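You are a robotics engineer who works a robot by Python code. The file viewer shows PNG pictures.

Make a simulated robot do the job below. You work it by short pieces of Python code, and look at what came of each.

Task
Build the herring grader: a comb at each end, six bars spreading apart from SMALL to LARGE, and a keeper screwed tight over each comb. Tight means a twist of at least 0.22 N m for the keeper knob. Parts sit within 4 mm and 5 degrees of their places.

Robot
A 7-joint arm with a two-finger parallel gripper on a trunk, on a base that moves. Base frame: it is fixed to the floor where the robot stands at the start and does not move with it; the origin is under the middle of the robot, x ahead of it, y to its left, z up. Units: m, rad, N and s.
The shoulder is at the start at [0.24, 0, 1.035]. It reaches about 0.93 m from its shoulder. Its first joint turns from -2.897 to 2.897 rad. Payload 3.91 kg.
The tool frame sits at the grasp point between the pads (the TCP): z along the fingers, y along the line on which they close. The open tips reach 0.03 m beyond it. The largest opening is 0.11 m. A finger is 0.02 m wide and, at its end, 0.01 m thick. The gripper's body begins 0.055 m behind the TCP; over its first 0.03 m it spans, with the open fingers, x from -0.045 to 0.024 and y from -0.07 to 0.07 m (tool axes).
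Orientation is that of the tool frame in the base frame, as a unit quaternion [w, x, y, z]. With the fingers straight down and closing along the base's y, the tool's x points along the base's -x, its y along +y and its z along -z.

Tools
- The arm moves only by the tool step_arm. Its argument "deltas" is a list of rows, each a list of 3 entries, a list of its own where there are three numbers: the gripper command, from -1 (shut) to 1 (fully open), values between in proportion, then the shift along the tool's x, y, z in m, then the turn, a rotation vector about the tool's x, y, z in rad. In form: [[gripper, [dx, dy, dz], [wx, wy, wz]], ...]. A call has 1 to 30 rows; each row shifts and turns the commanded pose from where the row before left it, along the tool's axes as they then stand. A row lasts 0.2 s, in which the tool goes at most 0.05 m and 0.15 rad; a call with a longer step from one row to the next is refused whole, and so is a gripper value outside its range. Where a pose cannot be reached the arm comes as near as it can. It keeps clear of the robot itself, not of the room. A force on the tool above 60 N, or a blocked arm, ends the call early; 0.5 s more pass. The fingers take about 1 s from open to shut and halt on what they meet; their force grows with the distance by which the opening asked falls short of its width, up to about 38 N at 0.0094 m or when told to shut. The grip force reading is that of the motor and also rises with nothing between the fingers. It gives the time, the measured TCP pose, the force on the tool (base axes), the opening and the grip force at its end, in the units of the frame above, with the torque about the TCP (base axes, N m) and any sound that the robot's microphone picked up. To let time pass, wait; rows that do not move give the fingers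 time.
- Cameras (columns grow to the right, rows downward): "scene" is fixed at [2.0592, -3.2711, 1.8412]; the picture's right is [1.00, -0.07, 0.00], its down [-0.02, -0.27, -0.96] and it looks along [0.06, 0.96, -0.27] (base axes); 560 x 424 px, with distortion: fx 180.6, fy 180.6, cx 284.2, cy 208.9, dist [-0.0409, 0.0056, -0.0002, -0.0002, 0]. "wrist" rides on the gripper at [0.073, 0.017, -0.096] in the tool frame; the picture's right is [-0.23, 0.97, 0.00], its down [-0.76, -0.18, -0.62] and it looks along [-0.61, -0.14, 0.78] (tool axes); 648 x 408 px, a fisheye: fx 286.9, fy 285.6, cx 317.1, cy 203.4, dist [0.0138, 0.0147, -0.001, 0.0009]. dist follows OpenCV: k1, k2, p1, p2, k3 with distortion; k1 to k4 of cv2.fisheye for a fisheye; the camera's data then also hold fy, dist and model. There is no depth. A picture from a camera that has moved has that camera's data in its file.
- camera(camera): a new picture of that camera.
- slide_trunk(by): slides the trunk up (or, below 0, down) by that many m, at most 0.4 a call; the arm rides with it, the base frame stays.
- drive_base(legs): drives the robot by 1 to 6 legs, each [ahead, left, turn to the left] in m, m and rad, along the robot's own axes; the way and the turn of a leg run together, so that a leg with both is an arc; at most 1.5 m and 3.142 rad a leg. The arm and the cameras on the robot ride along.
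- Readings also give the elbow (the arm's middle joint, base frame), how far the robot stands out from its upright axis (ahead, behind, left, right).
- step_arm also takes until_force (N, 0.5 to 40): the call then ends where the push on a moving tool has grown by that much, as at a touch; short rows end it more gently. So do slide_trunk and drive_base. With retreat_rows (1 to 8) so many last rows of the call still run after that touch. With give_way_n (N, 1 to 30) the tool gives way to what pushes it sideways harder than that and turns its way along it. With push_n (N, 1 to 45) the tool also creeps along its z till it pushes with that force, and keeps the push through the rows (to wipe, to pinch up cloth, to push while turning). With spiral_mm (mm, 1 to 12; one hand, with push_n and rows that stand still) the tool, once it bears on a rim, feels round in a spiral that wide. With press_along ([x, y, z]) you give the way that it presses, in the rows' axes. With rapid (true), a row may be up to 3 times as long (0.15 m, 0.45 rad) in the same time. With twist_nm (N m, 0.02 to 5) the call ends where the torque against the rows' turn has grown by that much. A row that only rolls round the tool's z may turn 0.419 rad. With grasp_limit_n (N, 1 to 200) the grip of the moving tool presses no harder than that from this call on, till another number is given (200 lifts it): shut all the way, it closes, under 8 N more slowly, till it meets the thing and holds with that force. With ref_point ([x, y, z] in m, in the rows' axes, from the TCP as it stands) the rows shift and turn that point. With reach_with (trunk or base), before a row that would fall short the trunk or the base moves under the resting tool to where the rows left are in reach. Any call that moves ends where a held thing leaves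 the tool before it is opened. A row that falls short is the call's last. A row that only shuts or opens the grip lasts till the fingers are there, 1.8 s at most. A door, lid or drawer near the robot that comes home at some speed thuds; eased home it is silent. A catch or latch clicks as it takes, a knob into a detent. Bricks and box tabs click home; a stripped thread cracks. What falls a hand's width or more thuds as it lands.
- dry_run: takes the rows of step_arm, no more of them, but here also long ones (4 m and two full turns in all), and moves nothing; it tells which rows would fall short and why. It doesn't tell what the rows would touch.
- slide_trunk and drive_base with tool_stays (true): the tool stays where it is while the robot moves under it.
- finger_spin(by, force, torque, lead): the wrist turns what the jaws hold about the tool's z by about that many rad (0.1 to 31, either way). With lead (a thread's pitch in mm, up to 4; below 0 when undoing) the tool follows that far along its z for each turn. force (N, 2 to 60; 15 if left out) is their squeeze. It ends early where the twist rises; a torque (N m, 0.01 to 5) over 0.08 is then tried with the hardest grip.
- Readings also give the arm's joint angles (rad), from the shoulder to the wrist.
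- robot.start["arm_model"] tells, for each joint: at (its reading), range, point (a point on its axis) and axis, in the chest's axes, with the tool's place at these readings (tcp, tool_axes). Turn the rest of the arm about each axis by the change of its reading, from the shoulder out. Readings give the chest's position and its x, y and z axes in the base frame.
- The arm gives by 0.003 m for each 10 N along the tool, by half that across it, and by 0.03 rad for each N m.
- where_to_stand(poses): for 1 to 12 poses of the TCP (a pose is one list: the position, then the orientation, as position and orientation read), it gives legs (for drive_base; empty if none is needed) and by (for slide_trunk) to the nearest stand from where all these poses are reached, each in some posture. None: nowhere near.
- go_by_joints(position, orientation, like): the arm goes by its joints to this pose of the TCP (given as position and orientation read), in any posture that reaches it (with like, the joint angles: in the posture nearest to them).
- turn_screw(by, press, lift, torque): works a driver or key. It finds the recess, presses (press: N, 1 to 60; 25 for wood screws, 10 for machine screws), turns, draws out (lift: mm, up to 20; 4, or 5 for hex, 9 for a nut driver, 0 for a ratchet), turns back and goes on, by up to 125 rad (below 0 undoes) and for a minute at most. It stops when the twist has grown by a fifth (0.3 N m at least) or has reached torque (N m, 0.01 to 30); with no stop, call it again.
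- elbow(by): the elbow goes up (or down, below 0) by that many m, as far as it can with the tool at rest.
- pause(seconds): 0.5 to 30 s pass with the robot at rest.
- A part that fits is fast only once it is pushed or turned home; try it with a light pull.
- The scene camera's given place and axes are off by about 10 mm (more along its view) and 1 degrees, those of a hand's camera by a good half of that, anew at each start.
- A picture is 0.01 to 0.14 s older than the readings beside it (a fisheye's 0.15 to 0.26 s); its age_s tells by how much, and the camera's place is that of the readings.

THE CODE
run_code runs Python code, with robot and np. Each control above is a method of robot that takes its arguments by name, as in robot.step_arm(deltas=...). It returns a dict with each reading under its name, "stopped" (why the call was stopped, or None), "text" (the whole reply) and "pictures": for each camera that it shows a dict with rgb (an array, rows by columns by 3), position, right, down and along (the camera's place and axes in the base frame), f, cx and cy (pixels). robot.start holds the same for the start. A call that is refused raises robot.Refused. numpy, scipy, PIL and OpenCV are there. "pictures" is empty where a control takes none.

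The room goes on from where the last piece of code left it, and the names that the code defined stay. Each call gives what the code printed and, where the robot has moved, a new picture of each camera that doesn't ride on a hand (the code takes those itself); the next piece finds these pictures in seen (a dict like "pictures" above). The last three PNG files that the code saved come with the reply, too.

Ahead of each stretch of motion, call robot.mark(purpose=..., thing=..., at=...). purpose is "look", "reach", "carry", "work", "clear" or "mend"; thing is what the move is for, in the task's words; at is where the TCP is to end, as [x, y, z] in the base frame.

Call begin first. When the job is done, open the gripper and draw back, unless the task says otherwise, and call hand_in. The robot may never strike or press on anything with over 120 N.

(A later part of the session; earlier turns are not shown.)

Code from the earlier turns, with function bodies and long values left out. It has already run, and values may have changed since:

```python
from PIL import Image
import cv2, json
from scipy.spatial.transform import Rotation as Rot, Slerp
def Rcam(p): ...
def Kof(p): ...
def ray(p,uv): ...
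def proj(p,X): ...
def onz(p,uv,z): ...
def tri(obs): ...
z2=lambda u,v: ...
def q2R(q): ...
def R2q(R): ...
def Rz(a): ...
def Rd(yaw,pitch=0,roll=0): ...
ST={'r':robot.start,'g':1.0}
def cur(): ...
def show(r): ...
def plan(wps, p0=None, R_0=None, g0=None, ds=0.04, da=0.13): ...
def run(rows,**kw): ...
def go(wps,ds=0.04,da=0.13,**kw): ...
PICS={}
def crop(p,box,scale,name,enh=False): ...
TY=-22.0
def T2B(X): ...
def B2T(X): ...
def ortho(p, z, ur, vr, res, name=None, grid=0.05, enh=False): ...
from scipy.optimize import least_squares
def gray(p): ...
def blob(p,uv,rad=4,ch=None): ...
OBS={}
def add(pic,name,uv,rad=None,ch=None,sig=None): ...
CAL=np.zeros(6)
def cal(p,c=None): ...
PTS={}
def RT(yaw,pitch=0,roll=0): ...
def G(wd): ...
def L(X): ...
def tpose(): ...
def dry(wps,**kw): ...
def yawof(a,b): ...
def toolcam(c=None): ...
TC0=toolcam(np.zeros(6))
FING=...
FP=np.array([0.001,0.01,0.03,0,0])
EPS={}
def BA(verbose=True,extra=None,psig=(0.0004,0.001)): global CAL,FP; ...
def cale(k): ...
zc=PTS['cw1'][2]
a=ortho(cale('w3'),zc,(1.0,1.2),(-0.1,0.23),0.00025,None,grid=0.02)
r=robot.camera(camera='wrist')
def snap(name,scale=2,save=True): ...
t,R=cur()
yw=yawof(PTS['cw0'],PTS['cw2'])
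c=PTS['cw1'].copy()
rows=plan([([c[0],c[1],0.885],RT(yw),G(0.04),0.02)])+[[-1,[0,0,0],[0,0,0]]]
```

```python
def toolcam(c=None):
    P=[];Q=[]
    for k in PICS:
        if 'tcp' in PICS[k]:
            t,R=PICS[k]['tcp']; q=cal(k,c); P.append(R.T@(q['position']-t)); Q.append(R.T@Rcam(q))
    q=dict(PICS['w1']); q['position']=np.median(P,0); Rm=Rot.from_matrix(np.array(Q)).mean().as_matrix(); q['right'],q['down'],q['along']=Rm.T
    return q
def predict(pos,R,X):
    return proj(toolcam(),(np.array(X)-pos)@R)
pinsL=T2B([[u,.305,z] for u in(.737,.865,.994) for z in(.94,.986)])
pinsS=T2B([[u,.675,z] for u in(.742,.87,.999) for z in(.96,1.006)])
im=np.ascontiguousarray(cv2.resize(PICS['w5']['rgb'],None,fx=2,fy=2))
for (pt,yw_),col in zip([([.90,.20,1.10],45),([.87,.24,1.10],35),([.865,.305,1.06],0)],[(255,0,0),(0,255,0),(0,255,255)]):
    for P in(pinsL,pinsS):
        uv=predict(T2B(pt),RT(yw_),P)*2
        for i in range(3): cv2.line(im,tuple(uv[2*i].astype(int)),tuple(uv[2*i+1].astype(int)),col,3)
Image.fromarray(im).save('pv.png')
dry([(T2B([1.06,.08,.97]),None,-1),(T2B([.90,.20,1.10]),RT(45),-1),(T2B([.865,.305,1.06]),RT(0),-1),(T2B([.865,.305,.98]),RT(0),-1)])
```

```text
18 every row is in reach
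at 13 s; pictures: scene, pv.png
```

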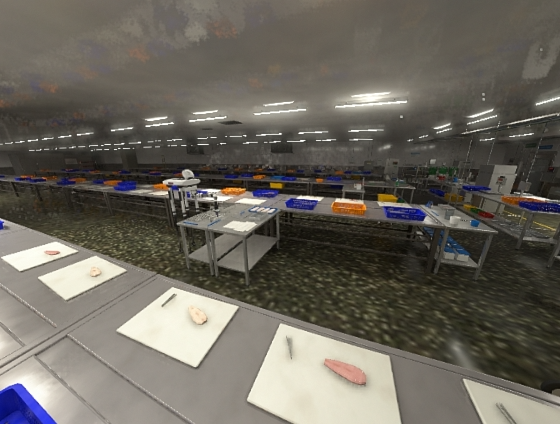

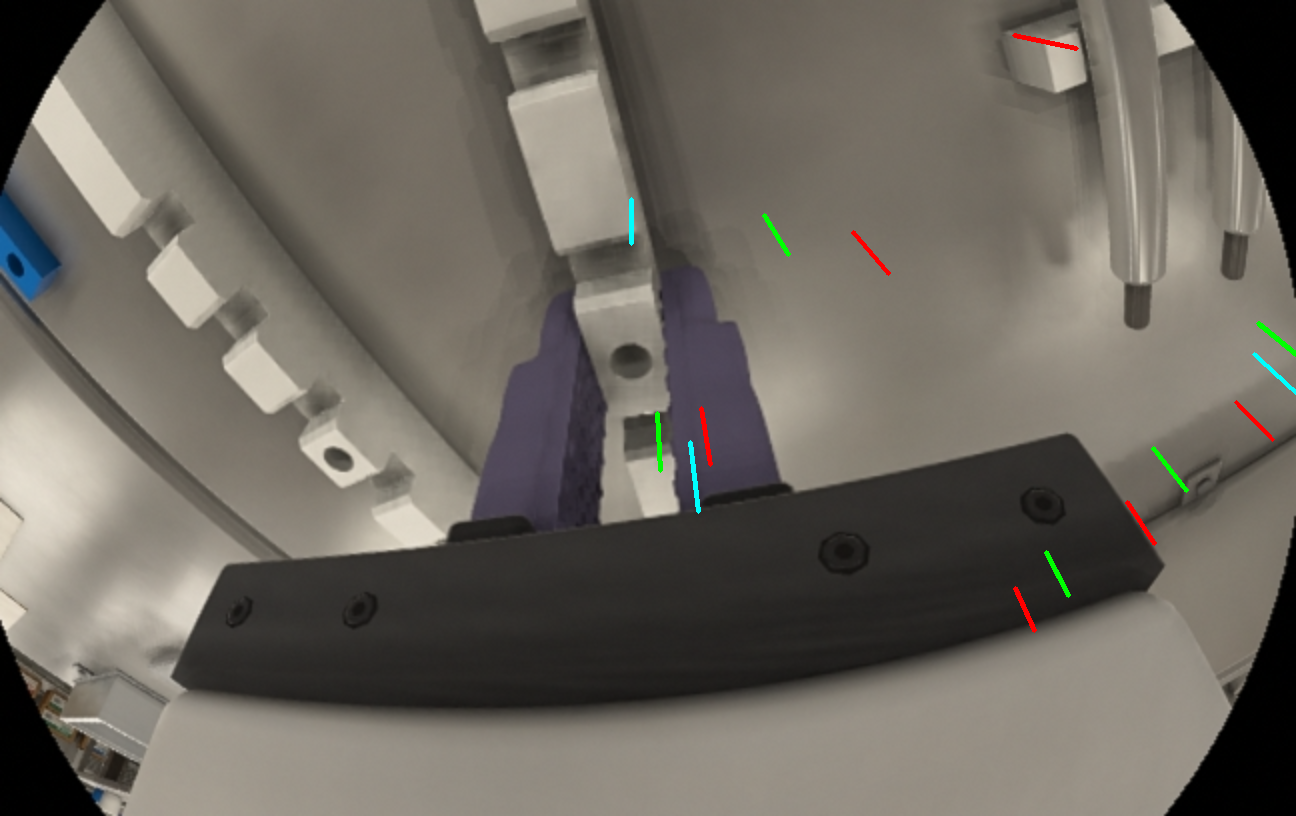

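```python
for pt,yw_ in [([.92,.22,1.09],70),([.90,.23,1.09],65),([.89,.24,1.08],70),([.86,.24,1.08],15),([.85,.25,1.08],10),([.85,.25,1.07],5),([.86,.27,1.07],0)]:
    print(pt,yw_,np.round(predict(T2B(pt),RT(yw_),pinsL)*2).astype(int).tolist())
```

```text
[0.92, 0.22, 1.09] 70 [[1043, 157], [1102, 188], [825, 268], [856, 315], [603, 386], [599, 444]]
[0.9, 0.23, 1.09] 65 [[1009, 123], [1069, 150], [789, 259], [816, 306], [581, 394], [574, 453]]
[0.89, 0.24, 1.08] 70 [[996, 150], [1056, 182], [757, 273], [778, 324], [533, 397], [520, 458]]
[0.86, 0.24, 1.08] 15 [[818, -100], [862, -124], [783, 204], [812, 245], [743, 432], [757, 493]]
[0.85, 0.25, 1.08] 10 [[764, -94], [797, -119], [761, 214], [786, 256], [746, 438], [760, 499]]
[0.85, 0.25, 1.07] 5 [[742, -112], [770, -143], [769, 211], [797, 255], [772, 442], [789, 506]]
[0.86, 0.27, 1.07] 0 [[648, -137], [652, -176], [720, 186], [739, 225], [757, 425], [772, 489]]
at 13 s; pictures: none, as the robot has not moved
```

```python
for pt,yw_ in [([1.02,.21,1.08],58),([.86,.235,1.075],8)]:
    print(pt,yw_,np.round(predict(T2B(pt),RT(yw_),pinsL)*2).astype(int).tolist())
robot.mark(purpose='carry',thing='wide comb to the LARGE end',at=L(T2B([.865,.305,.98])))
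go([(T2B([1.066,.078,.95]),None,-1),(T2B([1.02,.21,1.08]),RT(58),-1)]); print(tpose())
snap('w6')
go([(T2B([.86,.235,1.075]),RT(8),-1)]); print(tpose())
snap('w7');
```

```text
[1.02, 0.21, 1.08] 58 [[1194, -9], [1271, 3], [1025, 126], [1088, 155], [815, 290], [845, 343]]
[0.86, 0.235, 1.075] 8 [[795, -126], [836, -157], [800, 190], [834, 230], [785, 425], [803, 487]]
t 14.3 p [1.0213, -0.2482, 1.0185] q [-0.002, -0.368, 0.93, -0.001] F [-0.5, 0.7, -0.4] T [-0.03, -0.02, 0.01] w 0.0001 ff 27.2 stop stopped in row 7: the held thing left the tool; the commanded pose is now the measured one
   joints [-0.731, 1.817, 1.62, 1.555, 1.321, 1.524, 1.19] elbow [0.858, 0.0781, 1.2324] base [0.2956, 0.0832, -0.385] trunk [-0.661, 0.022]
(array([1.0399, 0.1525, 1.0185]), np.float64(65.18), array([-0.09, -0.24]))
t 16.5 p [0.8827, -0.1036, 1.0772] q [0.002, 0.123, 0.992, -0.002] F [-0.4, 0.0, -0.2] T [0.03, 0.0, 0.03] w 0.0001 ff 27.1 stop None
   joints [-1.258, 1.803, 1.297, 2.159, 1.227, 1.658, 2.051] elbow [0.7667, 0.2337, 1.2389] base [0.2955, 0.0833, -0.385] trunk [-0.661, 0.022]
(array([0.8572, 0.2346, 1.0772]), np.float64(7.86), array([ 0.28, -0.16]))
at 16 s; pictures: scene, w6.png, w7.png
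```

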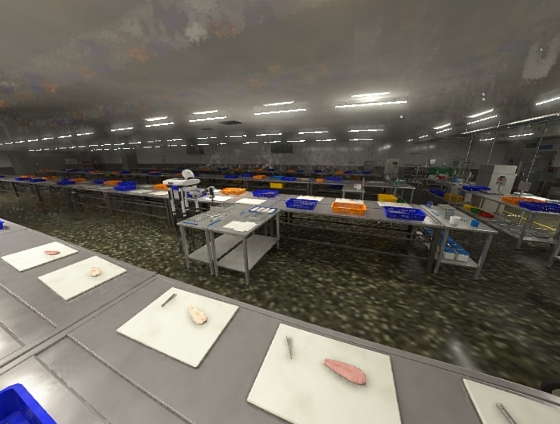

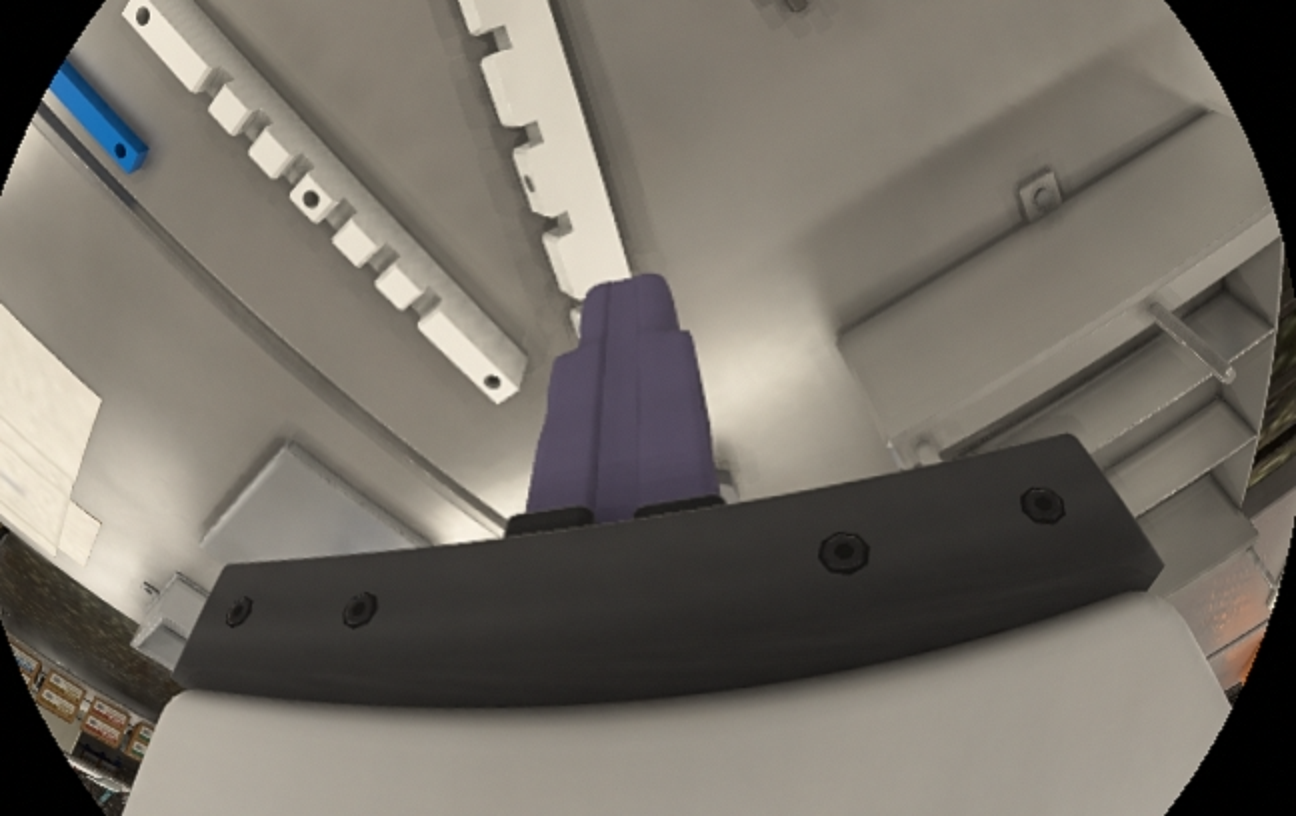

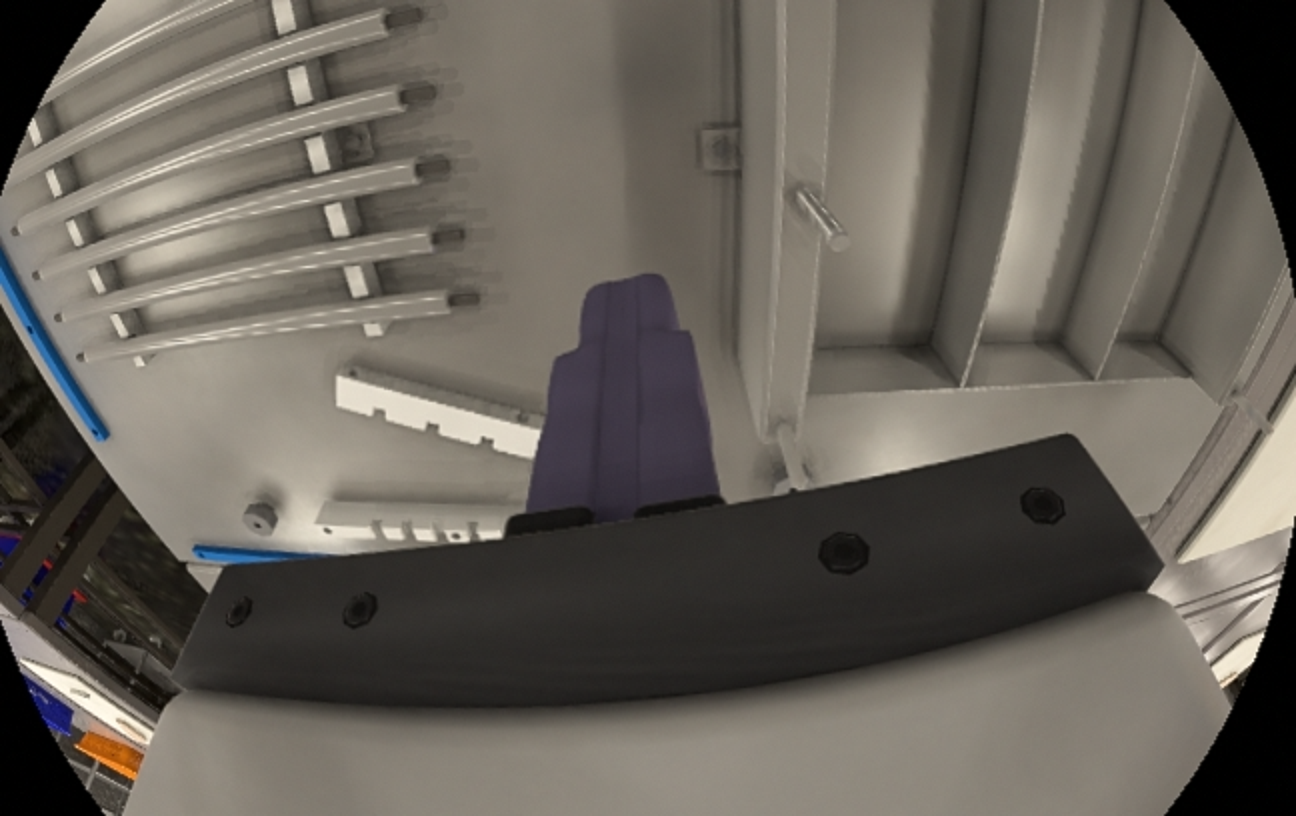

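```python
def show(r):
    print('t',r.get('clock'),'p',r['position'],'F',r['ft_force'],'T',r['ft_torque'],'w',r['width'],'ff',r['finger_force'],'stop',r['stopped'])
    print('   joints',r['joint angles'],'elbow',np.round(B2T(r['elbow']),3),'trunk',r['trunk travel left (down, up)'])
    known=('clock','position','orientation','ft_force','ft_torque','width','finger_force','joint angles','elbow','trunk travel','robot x','stands out','chest ')
    for l in r['text'].split('\n'):
        if not l.startswith(known): print('   >',l)
for n,uv,rd in [('cn0',(71,7.5),6),('cn1',(155.3,99),7),('cn2',(246,190.5),6)]: print(n,add('w6',n,uv,rd))
print(add('w6','kb2',(60,74.5),5,2))
crop(PICS['w6'],(490,60,648,250),6,'c10',True);
crop(PICS['w7'],(330,40,450,260),5,'c11',True);
a=ortho(cal('w6'),0.862,(0.98,1.2),(-0.1,0.25),0.0003,None,grid=0.02)
b=ortho(cal('w7'),0.862,(0.98,1.2),(-0.1,0.25),0.0003,None,grid=0.02)
Image.fromarray(np.vstack([a,b])).save('o6.png')
```

```text
cn0 [71.124   7.8078]
cn1 [155.0948  99.1302]
cn2 [245.8459 190.4544]
[59.8395 75.0402]
at 16 s; pictures: c10.png, c11.png, o6.png
```

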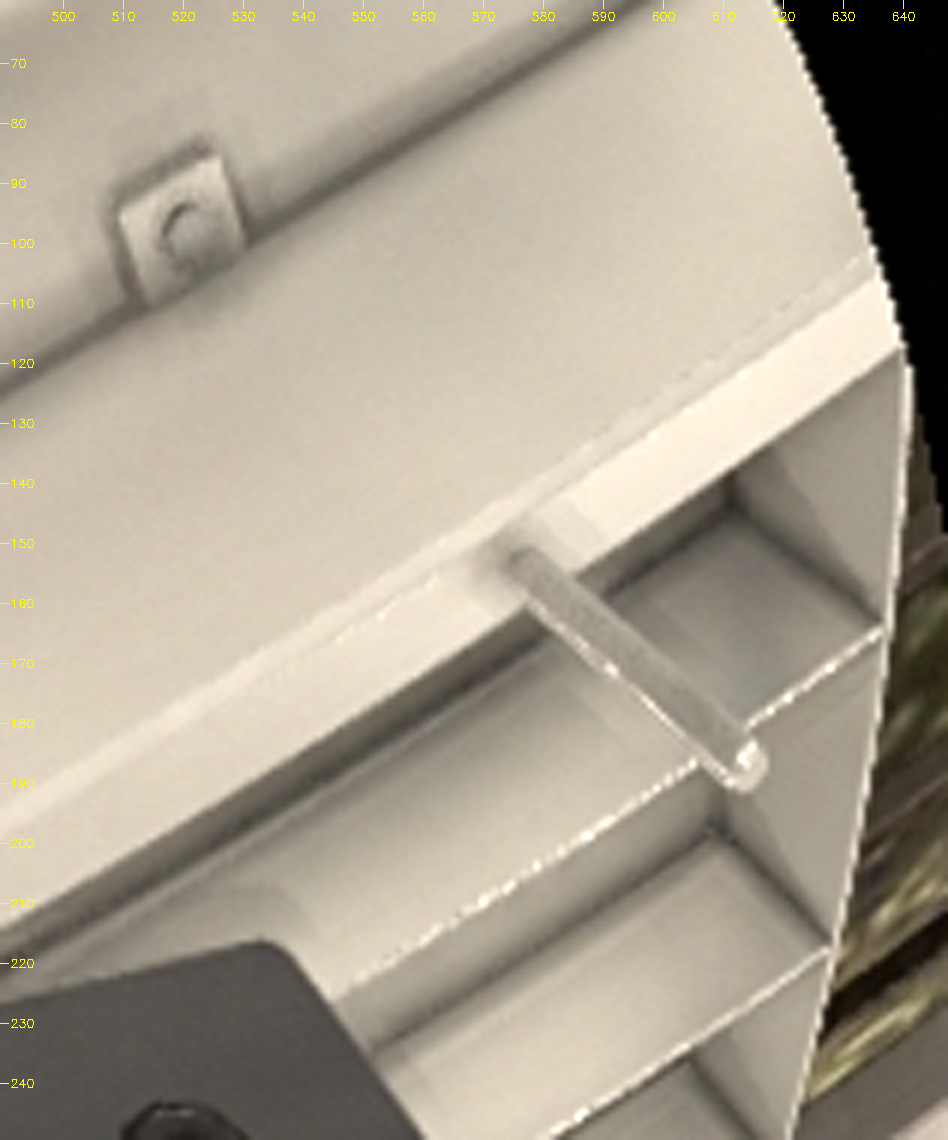

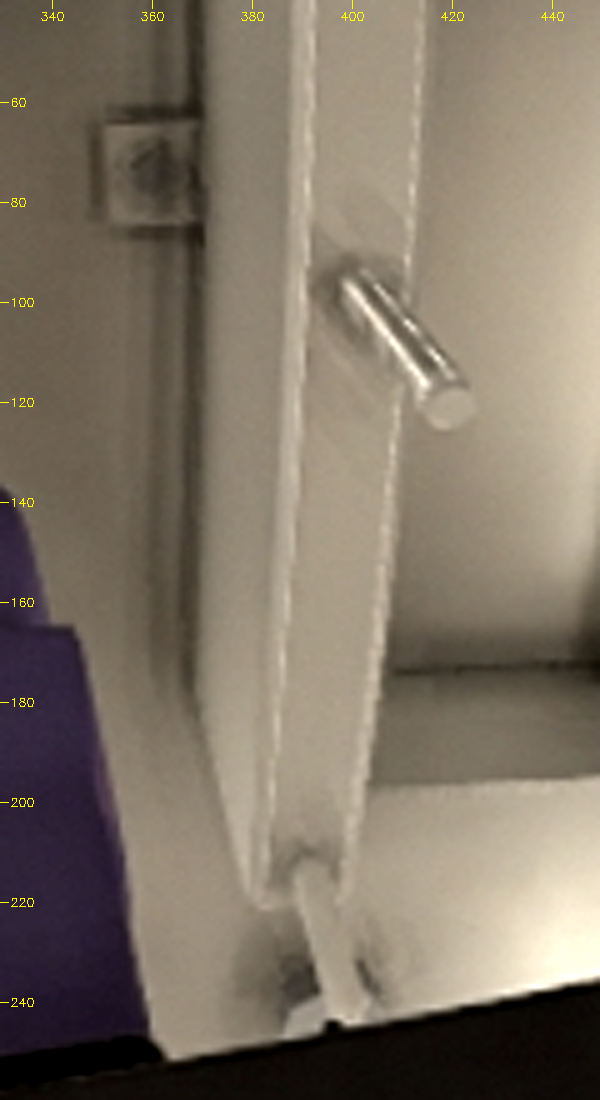

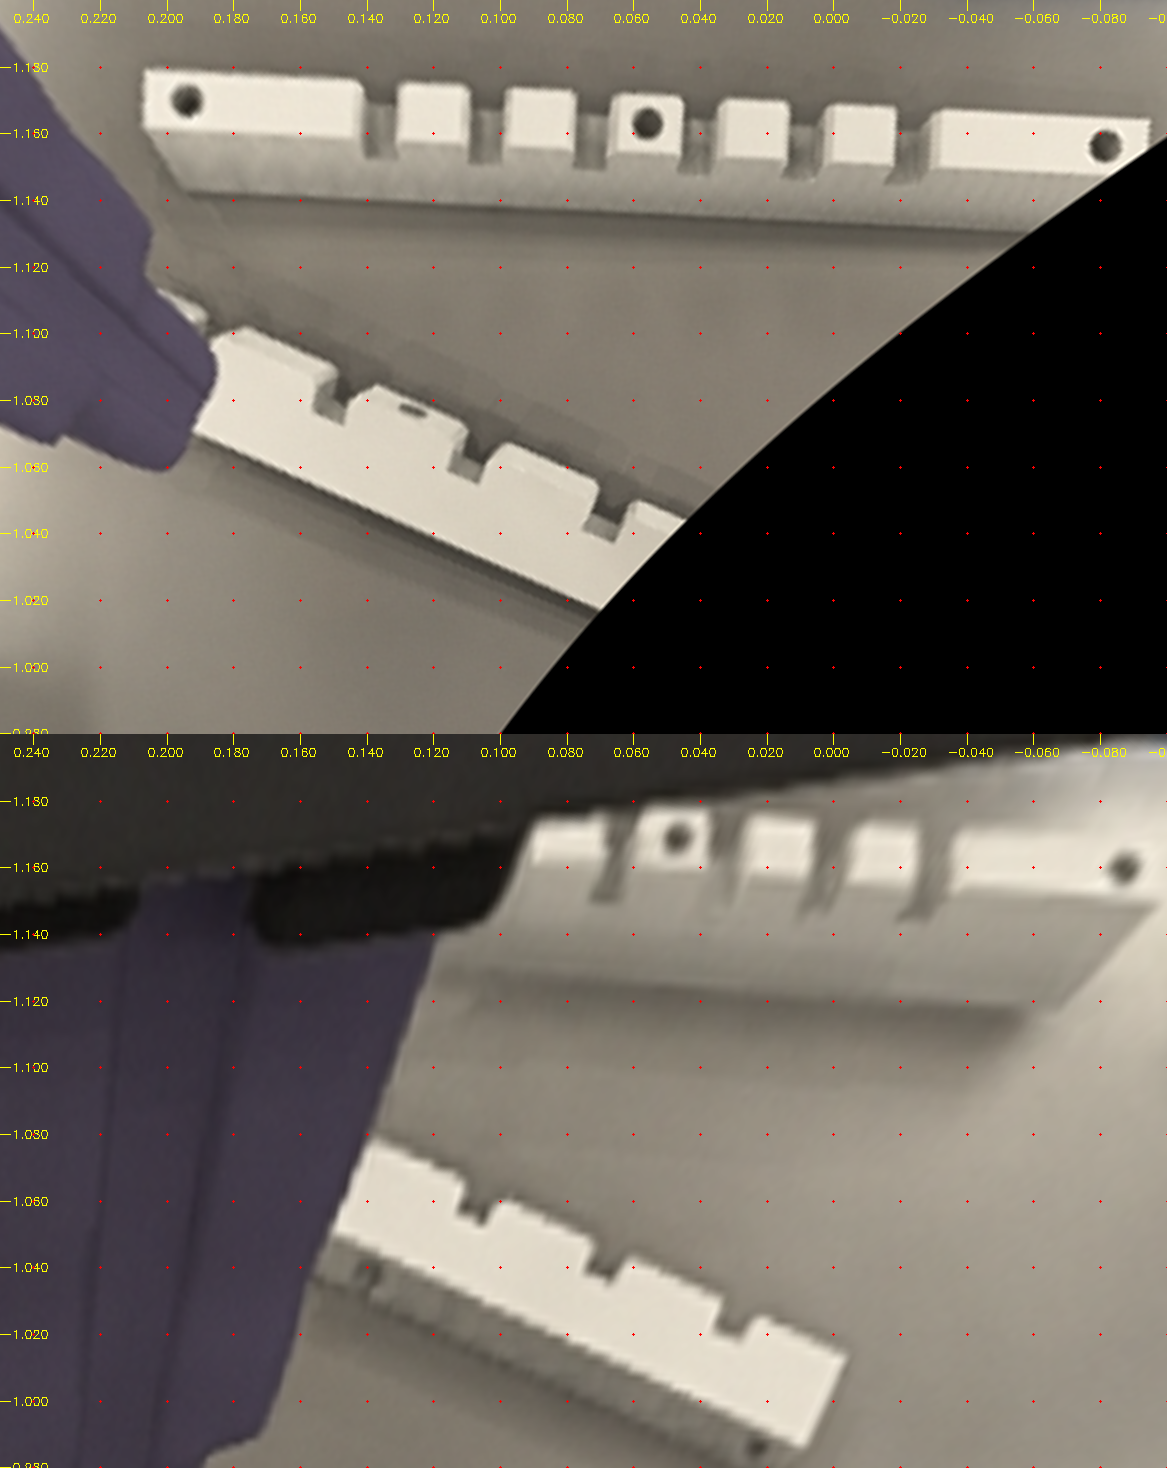

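```python
print(add('w7','cn0',(163.5,265.3),3),add('w7','cn1',(228,267.5),3.2),add('w7','ka1',(14.5,164),3,2),add('w7','nR',(130,259.5),2.5))
add('w7','sL',(419,121.2),sig=.4); add('w6','sL',(614,187),sig=.5); add('w1','sL',(422.7,181.5),sig=.7)
add('w7','sLb',(401,96.5),sig=1); add('w6','sLb',(576.5,154),sig=1); add('w1','sLb',(414,165.5),sig=1)
add('w7','pLfb',(392,213.5),sig=1); add('w6','pLfb',(462,224),sig=1); add('w2','pLfb',(461.5,22.5),sig=1)
add('w1','pLn',(420,97)); add('w3','pLn',(638.5,213))
add('w1','pLnb',(407.5,87.5),sig=1); add('w3','pLnb',(617.5,192),sig=1)
add('w7','bolt',(360.7,74.3)); add('w6','bolt',(520.5,98.5)); add('w3','bolt',(515.5,177.3)); add('w4','bolt',(574.5,211.5)); add('w1','bolt',(388.5,143))
BA();
AM=robot.start['arm_model']
JA=np.array(AM['at']);JP=np.array(AM['point']);JX=np.array(AM['axis']);JR=np.array(AM['range']);JX/=np.linalg.norm(JX,axis=1)[:,None]
def fk(q,r=None):
    r=r or ST['r']
    Rc=np.array(r['chest axes']).T; pc=np.array(r['chest position'])
    R=np.eye(3);t=np.zeros(3);pts=[];axs=[]
    for i in range(7):
        pts.append(R@JP[i]+t);axs.append(R@JX[i])
        Ri=Rot.from_rotvec(JX[i]*(q[i]-JA[i])).as_matrix()
        t=R@(JP[i]-Ri@JP[i])+t; R=R@Ri
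    p=R@np.array(AM['tcp'])+t; Rt=R@np.array(AM['tool_axes']).T
    return Rc@p+pc,Rc@Rt,np.array(pts)@Rc.T+pc,np.array(axs)@Rc.T
p_,R_,pts,_=fk(ST['r']['joint angles']); print(p_,cur()[0],B2T(pts))
def ik(p,R,q0,w=0.02):
    def f(q):
        a,b,_,_=fk(q); return np.r_[(a-p)*10,Rot.from_matrix(R.T@b).as_rotvec()*3,w*(q-q0)]
    s_=least_squares(f,np.clip(q0,JR[:,0]+1e-3,JR[:,1]-1e-3),bounds=(JR[:,0],JR[:,1])); return s_.x,np.linalg.norm(s_.fun[:6])
```

```text
[163.2624 264.9212] [227.5942 267.627 ] [ 14.48   164.4882] [131.3982 256.2663]
CAL mm [-0.7424  3.8233  4.5157] deg [-0.1292  0.2369  0.1893] sd [0.5931 0.7809 1.1445] [0.083  0.117  0.0974] rms 0.5087209129175684 FP [ 0.0009  0.0096  0.0299 -0.0001  0.    ]
bolt [0.8649 0.2828 0.8541] sd [0.7 0.8 1.5] [('w1', 0.4), ('w3', 0.2), ('w4', 0.8), ('w6', 0.4), ('w7', 0.6)]
cn0 [ 1.1472 -0.0698  0.8765] sd [0.8 0.8 1.6] [('w2', 0.1), ('w3', 0.1), ('w4', 0.2), ('w6', 0.1), ('w7', 0.3)]
cn1 [1.1531 0.0589 0.8772] sd [0.7 0.5 1.4] [('w2', 0.2), ('w3', 0.2), ('w4', 0.1), ('w5', 0.0), ('w6', 0.1), ('w7', 0.2)]
cn2 [1.1599 0.1887 0.8766] sd [1.2 0.7 1.9] [('w3', 0.0), ('w6', 0.0)]
cw0 [ 1.0338 -0.052   0.8765] sd [0.9 1.3 2.3] [('w1', 0.1), ('w2', 0.1)]
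cw1 [1.0693 0.0715 0.8778] sd [0.6 0.5 1.5] [('w1', 0.1), ('w2', 0.1), ('w3', 0.1), ('w4', 0.0)]
cw2 [1.1054 0.1949 0.8785] sd [0.7 0.6 1.5] [('w1', 0.2), ('w2', 0.1), ('w3', 0.0)]
ka0 [ 0.7731 -0.3411  0.8547] sd [1.5 2.4 2.7] [('w1', 0.1), ('w2', 0.1)]
ka1 [ 0.9012 -0.3412  0.8541] sd [1.3 2.4 2.5] [('w1', 0.0), ('w2', 0.2), ('w7', 0.2)]
kb1 [ 1.2296 -0.1864  0.8575] sd [3.6 6.4 7.8] [('w2', 0.1), ('w3', 0.0)]
kb2 [ 1.2335 -0.0584  0.8558] sd [1.  0.9 1.6] [('w2', 0.2), ('w3', 0.1), ('w4', 0.2), ('w5', 0.2), ('w6', 0.1)]
nR [ 1.1698 -0.1853  0.8355] sd [1.4 2.4 2.6] [('w2', 0.0), ('w7', 0.0)]
pLfb [0.9935 0.3045 0.9423] sd [1.1 1.1 1.9] [('w2', 2.0), ('w6', 0.4), ('w7', 1.0)]
pLn [0.7363 0.3081 0.9859] sd [1.1 1.2 1.7] [('w1', 0.1), ('w3', 0.1)]
pLnb [0.7368 0.3057 0.9418] sd [1.4 1.7 2.2] [('w1', 0.9), ('w3', 1.0)]
sL [0.8652 0.3048 0.9926] sd [0.7 0.6 1.4] [('w1', 1.4), ('w6', 0.7), ('w7', 0.5)]
sLb [0.8646 0.3054 0.9418] sd [0.9 0.9 1.8] [('w1', 0.9), ('w6', 0.2), ('w7', 0.4)]
[ 0.8834 -0.1044  1.0784] [ 0.8827 -0.1036  1.0772] [[0.4825 0.1863 1.2465]
 [0.4825 0.1863 1.1465]
 [0.5153 0.2862 1.1713]
 [0.6232 0.5066 1.2386]
 [0.7161 0.4332 1.2611]
 [0.8573 0.2345 1.2834]
 [0.8577 0.2343 1.2134]]
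at 16 s; pictures: none, as the robot has not moved
```

```python
del OBS[('w7','nR')]; PTS.pop('nR')
def seq(a,b,n):
    # a,b = (u,v,z,yaw,roll); keeps tool x level
    return [(T2B(x[:3]),RT(x[3],0,x[4]),None) for x in np.linspace(np.array(a,float),np.array(b,float),n+1)[1:]]
for name,end in [('A',(.827,.2795,1.03,179.5,90))]:
    wps=[(T2B([1.076,.168,.95]),RT(66),None),(T2B([1.076,.168,.88]),RT(66),None),(T2B([1.05,.13,1.0]),RT(66),None)]+seq((1.05,.13,1.0,66,0),(.86,.2,1.06,179.5,90),8)+[(T2B(end[:3]),RT(end[3],0,end[4]),None),(T2B([.827,.2795,.97]),None,None)]
    rows=plan(wps,ds=1,da=1.5); print(len(rows),robot.dry_run(deltas=rows)['text'])
    q=np.array(ST['r']['joint angles'])
    for wp in wps:
        R_=wp[1] if wp[1] is not None else R_
        q,e=ik(wp[0],R_,q); pts=B2T(fk(q)[2]); print(np.round(q,2),round(e,3),'elbow',pts[3].round(3),'wrist',pts[5].round(3))
```

```text
13 would fall short: row 10, 11, 12, 13 (row 10: joint 2, 6 at its end (1 is at the shoulder); short by 0.022 m and 0.244 rad; another posture of the arm reaches the last pose; with reach_with the robot looks for a place from which the rows are in reach)
[-0.68  1.64  1.62  1.41  1.5   1.53  1.26] 0.0 elbow [0.785 0.383 1.168] wrist [1.076 0.168 1.155]
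[-0.67  1.54  1.7   1.4   1.57  1.44  1.26] 0.0 elbow [0.787 0.381 1.132] wrist [1.076 0.168 1.085]
[-0.66  1.7   1.56  1.51  1.44  1.59  1.14] 0.0 elbow [0.786 0.377 1.195] wrist [1.05  0.13  1.205]
[-0.82  1.71  1.52  1.77  1.57  1.45  0.77] 0.0 elbow [0.753 0.421 1.196] wrist [0.987 0.146 1.209]
[-0.91  1.72  1.51  2.    1.78  1.42  0.37] 0.0 elbow [0.729 0.446 1.201] wrist [0.924 0.142 1.204]
[-0.93  1.74  1.53  2.18  2.    1.52 -0.03] 0.0 elbow [0.723 0.45  1.209] wrist [0.871 0.12  1.193]
[-0.87  1.78  1.58  2.28  2.14  1.74 -0.39] 0.0 elbow [0.737 0.432 1.222] wrist [0.833 0.087 1.175]
[-0.75  1.83  1.68  2.3   2.16  2.01 -0.7 ] 0.0 elbow [0.763 0.397 1.236] wrist [0.815 0.049 1.151]
[-0.52  2.13  1.96  2.25  1.87  2.01 -1.09] 0.0 elbow [0.77  0.314 1.325] wrist [0.816 0.017 1.124]
[-0.27  2.16  2.28  2.11  1.64  2.01 -1.32] 0.408 elbow [0.79  0.241 1.329] wrist [ 0.845 -0.     1.065]
[-0.05  2.16  2.57  2.02  1.35  2.01 -1.47] 0.615 elbow [0.798 0.18  1.323] wrist [ 0.863 -0.003  1.018]
[-0.24  2.16  2.57  2.2   1.47  2.01 -1.57] 0.348 elbow [0.793 0.241 1.323] wrist [0.828 0.074 1.004]
[-0.25  2.1   2.57  2.19  1.5   2.01 -1.61] 0.16 elbow [0.803 0.246 1.302] wrist [0.824 0.075 0.985]
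at 16 s; pictures: scene
```

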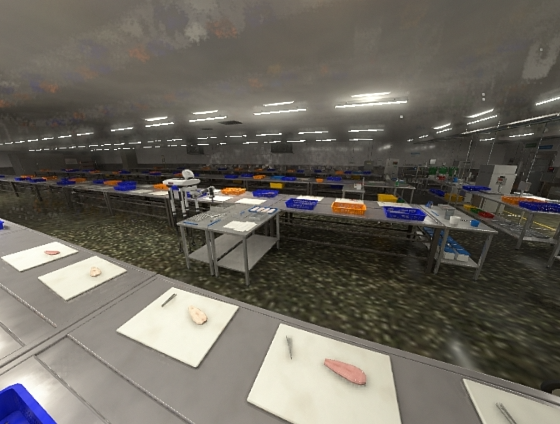

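```python
def margin(q): return np.min(np.minimum(q-JR[:,0],JR[:,1]-q))
def ik2(p,R,q0,shift=(0,0,0),w=0.02):
    p=p-T2B(shift)
    def f(q):
        a,b,_,_=fk(q); m=np.minimum(q-JR[:,0],JR[:,1]-q)
        return np.r_[(a-p)*30,Rot.from_matrix(R.T@b).as_rotvec()*10,w*(q-q0),0.3*np.maximum(0,0.3-m)]
    s_=least_squares(f,np.clip(q0,JR[:,0]+1e-3,JR[:,1]-1e-3),bounds=(JR[:,0],JR[:,1]),max_nfev=40); return s_.x,np.linalg.norm(s_.fun[:6])
q0=np.array([-0.25,2.0,2.4,2.1,1.5,1.9,-1.6])
for dv in(0,-.1,-.2,-.3):
  for dz in(0,-.1):
    for yw_ in(179.5,160):
        out=[]
        for z in(1.03,.97):
            q,e=ik2(T2B([.827,.2795,z]),RT(yw_,0,90),q0,(0,dv,dz)); out.append((round(e,3),round(margin(q),2)))
        print(dv,dz,yw_,out,np.round(q,2),(B2T(fk(q)[2][3])+[0,dv,dz]).round(2))
```

```text
0 0 179.5 [(np.float64(1.056), np.float64(0.0)), (np.float64(0.53), np.float64(0.0))] [-0.25  2.1   2.57  2.19  1.5   2.01 -1.61] [0.8  0.25 1.3 ]
0 0 160 [(np.float64(1.29), np.float64(0.0)), (np.float64(0.725), np.float64(0.0))] [-0.26  2.13  2.57  2.38  1.79  2.01 -1.61] [0.8  0.25 1.31]
0 -0.1 179.5 [(np.float64(3.999), np.float64(0.0)), (np.float64(2.222), np.float64(0.0))] [-0.24  2.16  2.57  2.19  1.47  2.01 -1.56] [0.79 0.24 1.22]
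0 -0.1 160 [(np.float64(4.192), np.float64(0.0)), (np.float64(2.43), np.float64(0.0))] [-0.25  2.16  2.57  2.36  1.76  2.01 -1.58] [0.79 0.24 1.22]
-0.1 0 179.5 [(np.float64(1.0), np.float64(0.0)), (np.float64(0.512), np.float64(0.0))] [-0.54  2.11  2.57  2.23  1.8   2.01 -1.5 ] [0.77 0.24 1.3 ]
-0.1 0 160 [(np.float64(1.242), np.float64(0.0)), (np.float64(0.771), np.float64(0.0))] [-0.63  2.14  2.57  2.41  2.18  2.01 -1.45] [0.75 0.26 1.31]
-0.1 -0.1 179.5 [(np.float64(3.528), np.float64(0.0)), (np.float64(2.149), np.float64(0.0))] [-0.54  2.16  2.57  2.2   1.79  2.01 -1.43] [0.76 0.23 1.22]
-0.1 -0.1 160 [(np.float64(1.727), np.float64(0.0)), (np.float64(1.793), np.float64(0.0))] [-1.17  2.16  2.06  2.51  2.47  2.01 -0.95] [0.63 0.36 1.23]
-0.2 0 179.5 [(np.float64(0.438), np.float64(0.0)), (np.float64(0.142), np.float64(0.0))] [-0.82  2.07  2.57  2.18  2.14  2.01 -1.34] [0.72 0.22 1.29]
-0.2 0 160 [(np.float64(0.006), np.float64(0.0)), (np.float64(0.125), np.float64(0.0))] [-0.98  2.06  2.57  2.36  2.62  2.01 -1.25] [0.68 0.25 1.29]
-0.2 -0.1 179.5 [(np.float64(1.628), np.float64(0.0)), (np.float64(1.2), np.float64(0.0))] [-1.12  2.16  2.23  2.24  2.28  2.01 -1.03] [0.64 0.25 1.23]
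-0.2 -0.1 160 [(np.float64(0.005), np.float64(0.0)), (np.float64(0.005), np.float64(0.0))] [-1.31  2.16  2.15  2.48  2.67  2.01 -0.91] [0.59 0.28 1.23]
-0.3 0 179.5 [(np.float64(0.003), np.float64(0.03)), (np.float64(0.003), np.float64(0.01))] [-1.19  1.94  2.41  2.07  2.57  2.   -1.03] [0.63 0.2  1.25]
-0.3 0 160 [(np.float64(0.007), np.float64(0.0)), (np.float64(0.047), np.float64(0.0))] [-1.21  2.06  2.57  2.22  2.86  1.8  -1.11] [0.62 0.19 1.29]
-0.3 -0.1 179.5 [(np.float64(0.004), np.float64(0.0)), (np.float64(0.003), np.float64(0.01))] [-1.37  2.07  2.13  2.17  2.56  2.   -0.8 ] [0.58 0.2  1.2 ]
-0.3 -0.1 160 [(np.float64(0.005), np.float64(0.0)), (np.float64(0.006), np.float64(0.0))] [-1.52  2.16  2.18  2.33  2.86  1.73 -0.83] [0.53 0.19 1.23]
at 16 s; pictures: none, as the robot has not moved
```

```python
rng=np.random.default_rng(0)
def allik(p,R,n=30,shift=(0,0,0)):
    sols=[]
    for i in range(n):
        q,e=ik2(p,R,rng.uniform(JR[:,0],JR[:,1]),shift,w=0.002)
        if e<0.01 and not any(np.abs(q-a).max()<.3 for a in sols): sols.append(q)
    for q in sols: print(np.round(q,2),round(margin(q),2),(B2T(fk(q)[2][3])+shift).round(2))
    return sols
print('x=+u'); S1=allik(T2B([.827,.2795,1.0]),RT(179.5,0,90),20)
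print('x=-u'); S2=allik(T2B([.903,.2795,1.0]),RT(-0.5,0,-90),20)
print('grasp 66'); S3=allik(T2B([1.076,.168,.9]),RT(66),20)
```

```text
x=+u
[ 1.46  1.36 -1.9   2.2  -0.22  0.77 -0.2 ] 0.36 [ 0.55 -0.16  1.06]
[ 1.15  0.13 -0.88  2.2  -1.32  1.71  0.72] 0.3 [0.54 0.13 0.79]
[-1.56 -0.85  1.45  2.2  -0.86  1.05  0.38] 0.3 [ 0.51 -0.08  0.91]
[ 1.53  1.12 -1.8   2.2  -0.57  0.87  0.13] 0.36 [ 0.53 -0.13  0.98]
x=-u
[ 0.5   0.27 -0.27  1.97 -1.37  1.71 -2.48] 0.3 [0.6  0.13 0.81]
[ 0.49  0.27 -0.27  1.97  1.77 -1.71  0.66] 0.3 [0.6  0.13 0.81]
[ 1.22  1.53 -1.94  1.97  0.12  0.83  2.7 ] 0.3 [ 0.64 -0.14  1.12]
[-1.82 -0.79  1.69  1.97  2.25 -1.13  0.39] 0.36 [ 0.58 -0.06  0.9 ]
[ 1.03  1.86 -2.22  1.97  0.66  0.98  2.25] 0.3 [ 0.68 -0.1   1.23]
[ 1.07  1.81 -2.16  1.97 -2.56 -0.94 -0.82] 0.3 [ 0.68 -0.11  1.21]
[ 1.25  0.59 -1.26  1.97  2.07 -1.31  0.52] 0.6 [ 0.58 -0.    0.85]
grasp 66
[-0.64  1.72  1.87  1.4   1.36  1.31  1.27] 0.44 [0.79 0.37 1.19]
[ 0.72  1.34 -1.4   1.4  -1.83  1.69  2.64] 0.31 [ 0.77 -0.02  1.07]
[ 2.58 -1.08 -2.1   1.41  2.18  1.94  1.4 ] 0.07 [0.77 0.33 0.99]
[-0.66  1.33  1.39  1.4   1.85  1.71  1.29] 0.3 [0.78 0.37 1.07]
[ 0.72  1.34 -1.4   1.4   1.31 -1.7  -0.51] 0.31 [ 0.77 -0.02  1.07]
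[ 0.62  1.88 -2.09  1.4  -1.14  1.14  2.59] 0.28 [0.78 0.01 1.24]
[ 2.58 -1.08 -2.1   1.4  -0.96 -1.94 -1.74] 0.07 [0.77 0.33 0.99]
[-2.52 -1.08  2.11  1.4   0.95 -1.95 -0.63] 0.06 [0.77 0.02 0.99]
[-0.66  1.33  1.38  1.4  -1.3  -1.71 -1.86] 0.3 [0.78 0.37 1.07]
[ 0.68  1.76 -1.91  1.4   1.82 -1.27 -0.5 ] 0.41 [ 0.78 -0.01  1.2 ]
at 16 s; pictures: none, as the robot has not moved
```

```python
for nm,obs in dict(d1n=[('w1',(479.8,66)),('w6',(637,165))],d2n=[('w1',(538.3,63.5)),('w6',(628,217.5))],d2f=[('w1',(520.5,192)),('w7',(549.5,189))],sfar=[('w1',(557,185)),('w7',(595,188.5))],pSfb=[('w1',(572,189.5)),('w7',(617,198.5))],pSf=[('w1',(584,202)),('w7',(634,214))],pSn=[('w1',(620.5,84)),('w0',(606.5,284))],pSnb=[('w1',(602,74.5)),('w0',(598.5,271))]).items():
    X,e=tri([(cale(k),uv) for k,uv in obs]); print(nm,B2T(X),e)
crop(PICS['w7'],(460,20,648,240),5,'c12',True);
wps=[(T2B([1.076,.168,.95]),RT(66),None),(T2B([1.076,.168,.88]),RT(66),None),(T2B([1.05,.17,1.0]),RT(66),None)]+seq((1.05,.17,1.0,66,0),(.903,.33,1.06,-.5,90),8)+[(T2B([.903,.33,.975]),None,None)]
rows=plan(wps,ds=1,da=1.5); print(len(rows),robot.dry_run(deltas=rows)['text'])
q=np.array(ST['r']['joint angles'])
for wp in wps:
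    R_=wp[1] if wp[1] is not None else R_
    q,e=ik2(wp[0],R_,q); pts=B2T(fk(q)[2]); print(np.round(q,2),round(e,3),'elbow',pts[3].round(3),'wrist',pts[5].round(3))
```

```text
d1n [0.7264 0.4372 0.9074] [array([0.3, 0.2]), array([ 0. , -0.4])]
d2n [0.7275 0.5553 0.9078] [array([0.1, 0.1]), array([ 0. , -0.2])]
d2f [1.0115 0.5698 0.8965] [array([-0.1, -0.2]), array([0.1, 0.4])]
sfar [1.0093 0.6738 0.9039] [array([0.1, 0.3]), array([-0.1, -0.4])]
pSfb [1.0004 0.6899 0.9403] [array([0.3, 1. ]), array([-0.3, -1.5])]
pSf [1.0006 0.6925 0.9813] [array([-0. , -0.1]), array([0. , 0.1])]
pSn [0.7384 0.6839 0.9899] [array([ 0.6, -0.7]), array([-0.6,  0.2])]
pSnb [0.7354 0.6804 0.9483] [array([ 0.7, -0.8]), array([-0.7,  0.3])]
12 every row is in reach
[-0.68  1.64  1.62  1.41  1.5   1.53  1.26] 0.0 elbow [0.785 0.383 1.168] wrist [1.076 0.168 1.155]
[-0.67  1.54  1.7   1.4   1.57  1.44  1.26] 0.0 elbow [0.787 0.381 1.132] wrist [1.076 0.168 1.085]
[-0.74  1.7   1.56  1.52  1.44  1.59  1.2 ] 0.0 elbow [0.771 0.4   1.194] wrist [1.05  0.17  1.205]
[-0.92  1.66  1.49  1.73  1.52  1.44  1.31] 0.0 elbow [0.727 0.45  1.182] wrist [0.998 0.211 1.209]
[-1.1   1.58  1.43  1.88  1.55  1.31  1.48] 0.0 elbow [0.678 0.49  1.154] wrist [0.954 0.261 1.204]
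[-1.25  1.45  1.37  1.96  1.51  1.22  1.73] 0.0 elbow [0.629 0.515 1.111] wrist [0.92  0.316 1.193]
[-1.36  1.3   1.31  1.97  1.39  1.2   2.02] 0.0 elbow [0.589 0.52  1.058] wrist [0.898 0.372 1.175]
[-1.42  1.15  1.24  1.92  1.22  1.27  2.31] 0.0 elbow [0.566 0.511 1.01 ] wrist [0.888 0.425 1.151]
[-1.44  1.03  1.17  1.83  1.04  1.39  2.53] 0.0 elbow [0.558 0.495 0.974] wrist [0.887 0.472 1.123]
[-1.42  0.96  1.11  1.71  0.85  1.54  2.67] 0.0 elbow [0.562 0.481 0.952] wrist [0.894 0.509 1.093]
[-1.35  0.88  1.01  1.59  0.7   1.71  2.7 ] 0.0 elbow [0.575 0.462 0.931] wrist [0.905 0.535 1.06 ]
[-1.35  0.74  1.01  1.51  0.85  1.81  2.82] 0.002 elbow [0.569 0.428 0.892] wrist [0.905 0.535 0.975]
at 16 s; pictures: scene, c12.png
```

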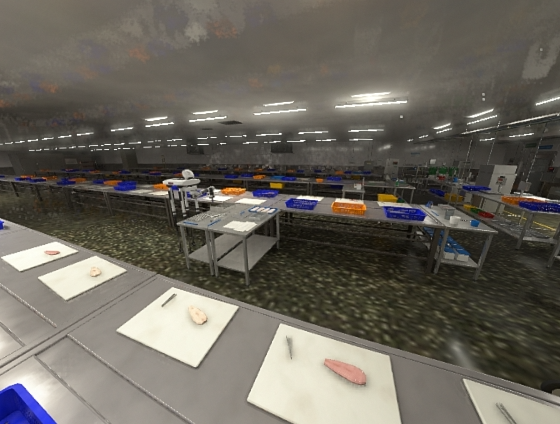

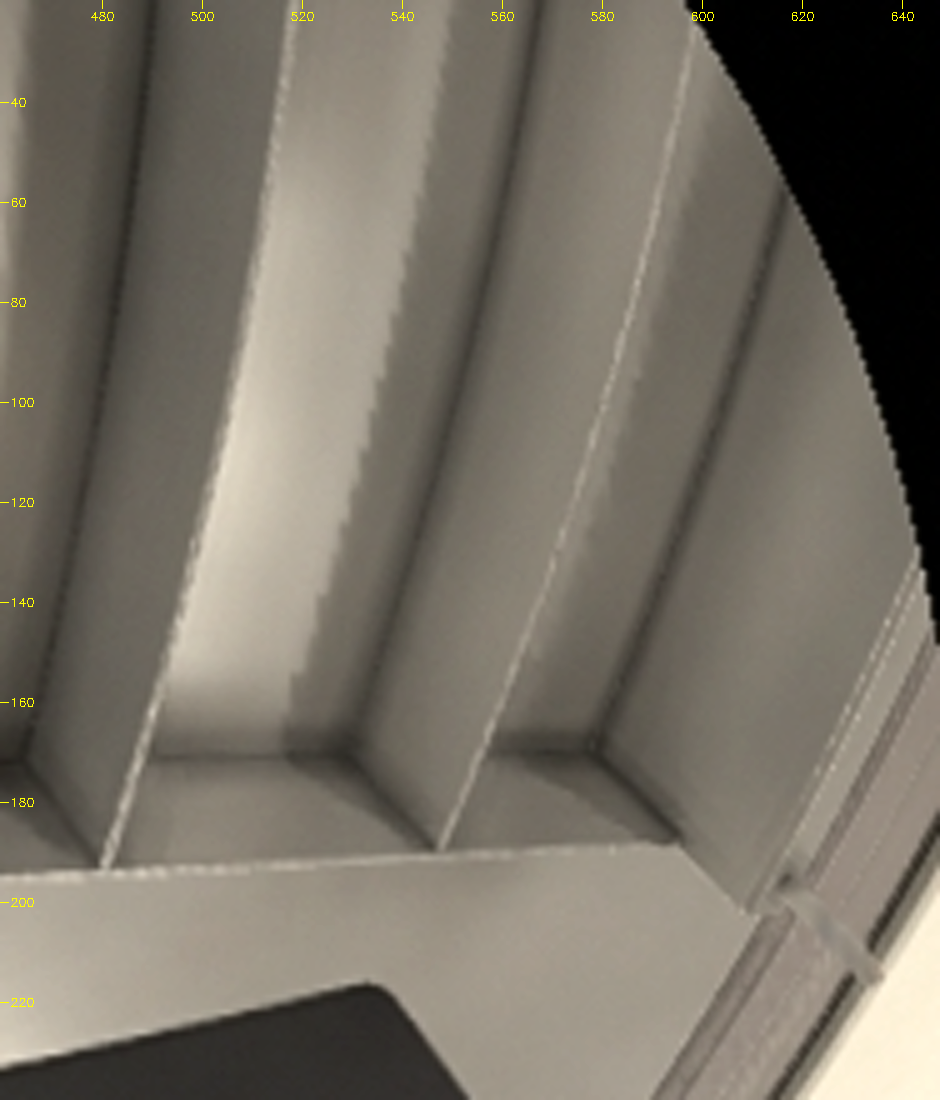

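```python
def Rc(yaw,roll,lean): return RT(yaw,0,roll)@Rot.from_euler('y',lean,degrees=True).as_matrix()
print(np.round(Rz(TY).T@Rc(180,90,30),2)); print(np.round(Rz(TY).T@Rc(66,0,30),2))
import time
def follow(path,shift,q):
    worst=9;emax=0
    for x in path:
        q,e=ik2(T2B(x[:3]),Rc(*x[3:6]),q,shift); worst=min(worst,margin(q)); emax=max(emax,e)
    return q,worst,emax
t0=time.time()
for lean in(0,30,45):
  for du,dv in[(0,-.3),(0,-.45),(-.15,-.1),(-.15,-.25),(-.15,-.4),(-.25,0),(-.25,-.2)]:
    path=list(np.linspace([1.0,.15,1.02,66,0,lean],[.827,.28,1.04,180,90,lean],7))+[np.array([.827,.28,.975,180,90,lean])]
    q,wv,e=follow(path,(du,dv,0),np.array([-0.74,1.7,1.56,1.52,1.44,1.59,1.2]))
    print(lean,du,dv,'margin %.2f end %.2f err %.3f'%(wv,margin(q),e),np.round(q,2),(B2T(fk(q)[2][3])+[du,dv,0]).round(2))
print(time.time()-t0)
```

```text
[[ 0.87 -0.    0.5 ]
 [-0.5  -0.    0.87]
 [ 0.   -1.   -0.  ]]
[[-0.35 -0.91 -0.2 ]
 [-0.79  0.41 -0.46]
 [ 0.5   0.   -0.87]]
0 0 -0.3 margin 0.01 end 0.01 err 0.003 [-1.2   1.94  2.39  2.07  2.56  2.   -1.01] [0.63 0.2  1.25]
0 0 -0.45 margin 0.08 end 0.10 err 0.003 [-1.36  1.9   2.41  1.76  2.76  1.65 -0.85] [0.58 0.07 1.24]
0 -0.15 -0.1 margin 0.00 end 0.00 err 0.004 [-0.45  1.97  2.55  1.72  1.95  2.01 -1.11] [0.65 0.22 1.26]
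0 -0.15 -0.25 margin 0.07 end 0.08 err 0.002 [-0.83  1.87  2.4   1.65  2.38  1.93 -0.88] [0.59 0.18 1.23]
0 -0.15 -0.4 margin 0.16 end 0.22 err 1.039 [-1.03  1.77  2.34  1.39  2.64  1.67 -0.69] [0.54 0.08 1.19]
0 -0.25 0 margin 0.00 end 0.00 err 1.249 [-0.15  1.82  2.57  1.23  1.91  2.01 -0.87] [0.59 0.22 1.21]
0 -0.25 -0.2 margin 0.11 end 0.11 err 1.665 [-0.6   1.74  2.35  1.25  2.39  1.9  -0.7 ] [0.54 0.17 1.18]
30 0 -0.3 margin 0.00 end 0.10 err 0.654 [-2.5  -0.91  1.27  2.27  2.76  0.64  2.77] [ 0.73 -0.25  0.92]
30 0 -0.45 margin 0.01 end 0.35 err 0.879 [-1.89  1.59  2.04  1.92  0.37 -1.16  2.65] [0.4  0.09 1.14]
30 -0.15 -0.1 margin 0.04 end 0.04 err 0.124 [-0.73  1.95  2.4   2.07  2.61  1.96 -1.  ] [0.61 0.3  1.26]
30 -0.15 -0.25 margin 0.00 end 0.00 err 1.334 [-1.02  1.97  2.45  1.96  2.86  1.67 -0.94] [0.53 0.21 1.26]
30 -0.15 -0.4 margin 0.00 end 0.00 err 3.187 [-1.08  2.    2.57  1.68  2.86  1.3  -0.97] [0.51 0.08 1.27]
30 -0.25 0 margin 0.09 end 0.09 err 2.300 [-0.42  1.87  2.38  1.7   2.46  1.91 -0.88] [0.56 0.3  1.23]
30 -0.25 -0.2 margin 0.00 end 0.00 err 6.425 [-0.2   1.24  2.35  0.03  2.65  1.17 -0.44] [0.56 0.03 1.01]
45 0 -0.3 margin 0.11 end 0.28 err 0.004 [-1.94  1.64  2.16  2.29  0.53 -1.25  2.63] [0.38 0.23 1.15]
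45 0 -0.45 margin 0.00 end 0.34 err 2.043 [-2.05  1.46  1.95  1.89  0.59 -0.75  2.67] [0.35 0.07 1.09]
45 -0.15 -0.1 margin 0.00 end 0.00 err 0.849 [-0.79  2.02  2.49  2.19  2.86  1.82 -1.04] [0.59 0.31 1.28]
45 -0.15 -0.25 margin 0.02 end 0.40 err 2.160 [-1.43  1.67  2.12  2.04  0.25 -1.44  2.6 ] [0.41 0.29 1.16]
45 -0.15 -0.4 margin 0.02 end 0.39 err 4.172 [-1.51  1.72  2.18  1.72  0.33 -1.06  2.42] [0.38 0.14 1.18]
45 -0.25 0 margin 0.03 end 0.16 err 2.817 [-0.52  1.92  2.39  1.87  2.7   1.79 -0.89] [0.55 0.34 1.24]
45 -0.25 -0.2 margin 0.00 end 0.00 err 7.105 [-0.27  1.2   2.5   0.03  2.8   0.93 -0.69] [0.55 0.05 0.99]
13.249868392944336
at 16 s; pictures: none, as the robot has not moved
```

```python
for du,dv,dz in[(0,-.4,0),(-.05,-.35,0),(-.05,-.42,0),(-.1,-.35,0),(-.1,-.42,0),(-.05,-.42,-.08),(0,-.5,0)]:
    sh=np.array([du,dv,dz])
    path=list(np.linspace([.93,.10,1.03,66,0,0],[.827,.28,1.04,179.5,90,0],9))+[np.array([.827,.28,.975,179.5,90,0]),np.array([.827,.23,.975,179.5,90,0])]
    q,wv,e=follow(path,sh,np.array([-0.74,1.7,1.56,1.52,1.44,1.59,1.2]))
    rows=plan([(T2B(x[:3]-sh),Rc(*x[3:6]),None) for x in path],ds=1,da=1.5)
    print(sh,'margin %.2f end %.2f err %.3f'%(wv,margin(q),e),np.round(q,2),robot.dry_run(deltas=rows)['text'][:200])
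```

```text
[ 0.  -0.4  0. ] margin 0.08 end 0.12 err 0.003 [-1.27  1.94  2.4   1.99  2.66  1.89 -0.95] every row is in reach
[-0.05 -0.35  0.  ] margin 0.05 end 0.05 err 0.003 [-1.11  1.92  2.38  1.93  2.53  1.96 -0.95] every row is in reach
[-0.05 -0.42  0.  ] margin 0.13 end 0.19 err 0.002 [-1.2   1.89  2.38  1.81  2.65  1.81 -0.87] every row is in reach
[-0.1  -0.35  0.  ] margin 0.10 end 0.10 err 0.002 [-1.02  1.88  2.37  1.77  2.51  1.91 -0.89] every row is in reach
[-0.1  -0.42  0.  ] margin 0.18 end 0.21 err 0.002 [-1.11  1.85  2.36  1.65  2.63  1.78 -0.8 ] every row is in reach
[-0.05 -0.42 -0.08] margin 0.16 end 0.16 err 0.002 [-1.31  2.    2.21  1.89  2.63  1.81 -0.72] every row is in reach
[ 0.  -0.5  0. ] margin 0.05 end 0.10 err 0.003 [-1.36  1.91  2.41  1.77  2.77  1.65 -0.86] every row is in reach
at 16 s; pictures: scene
```

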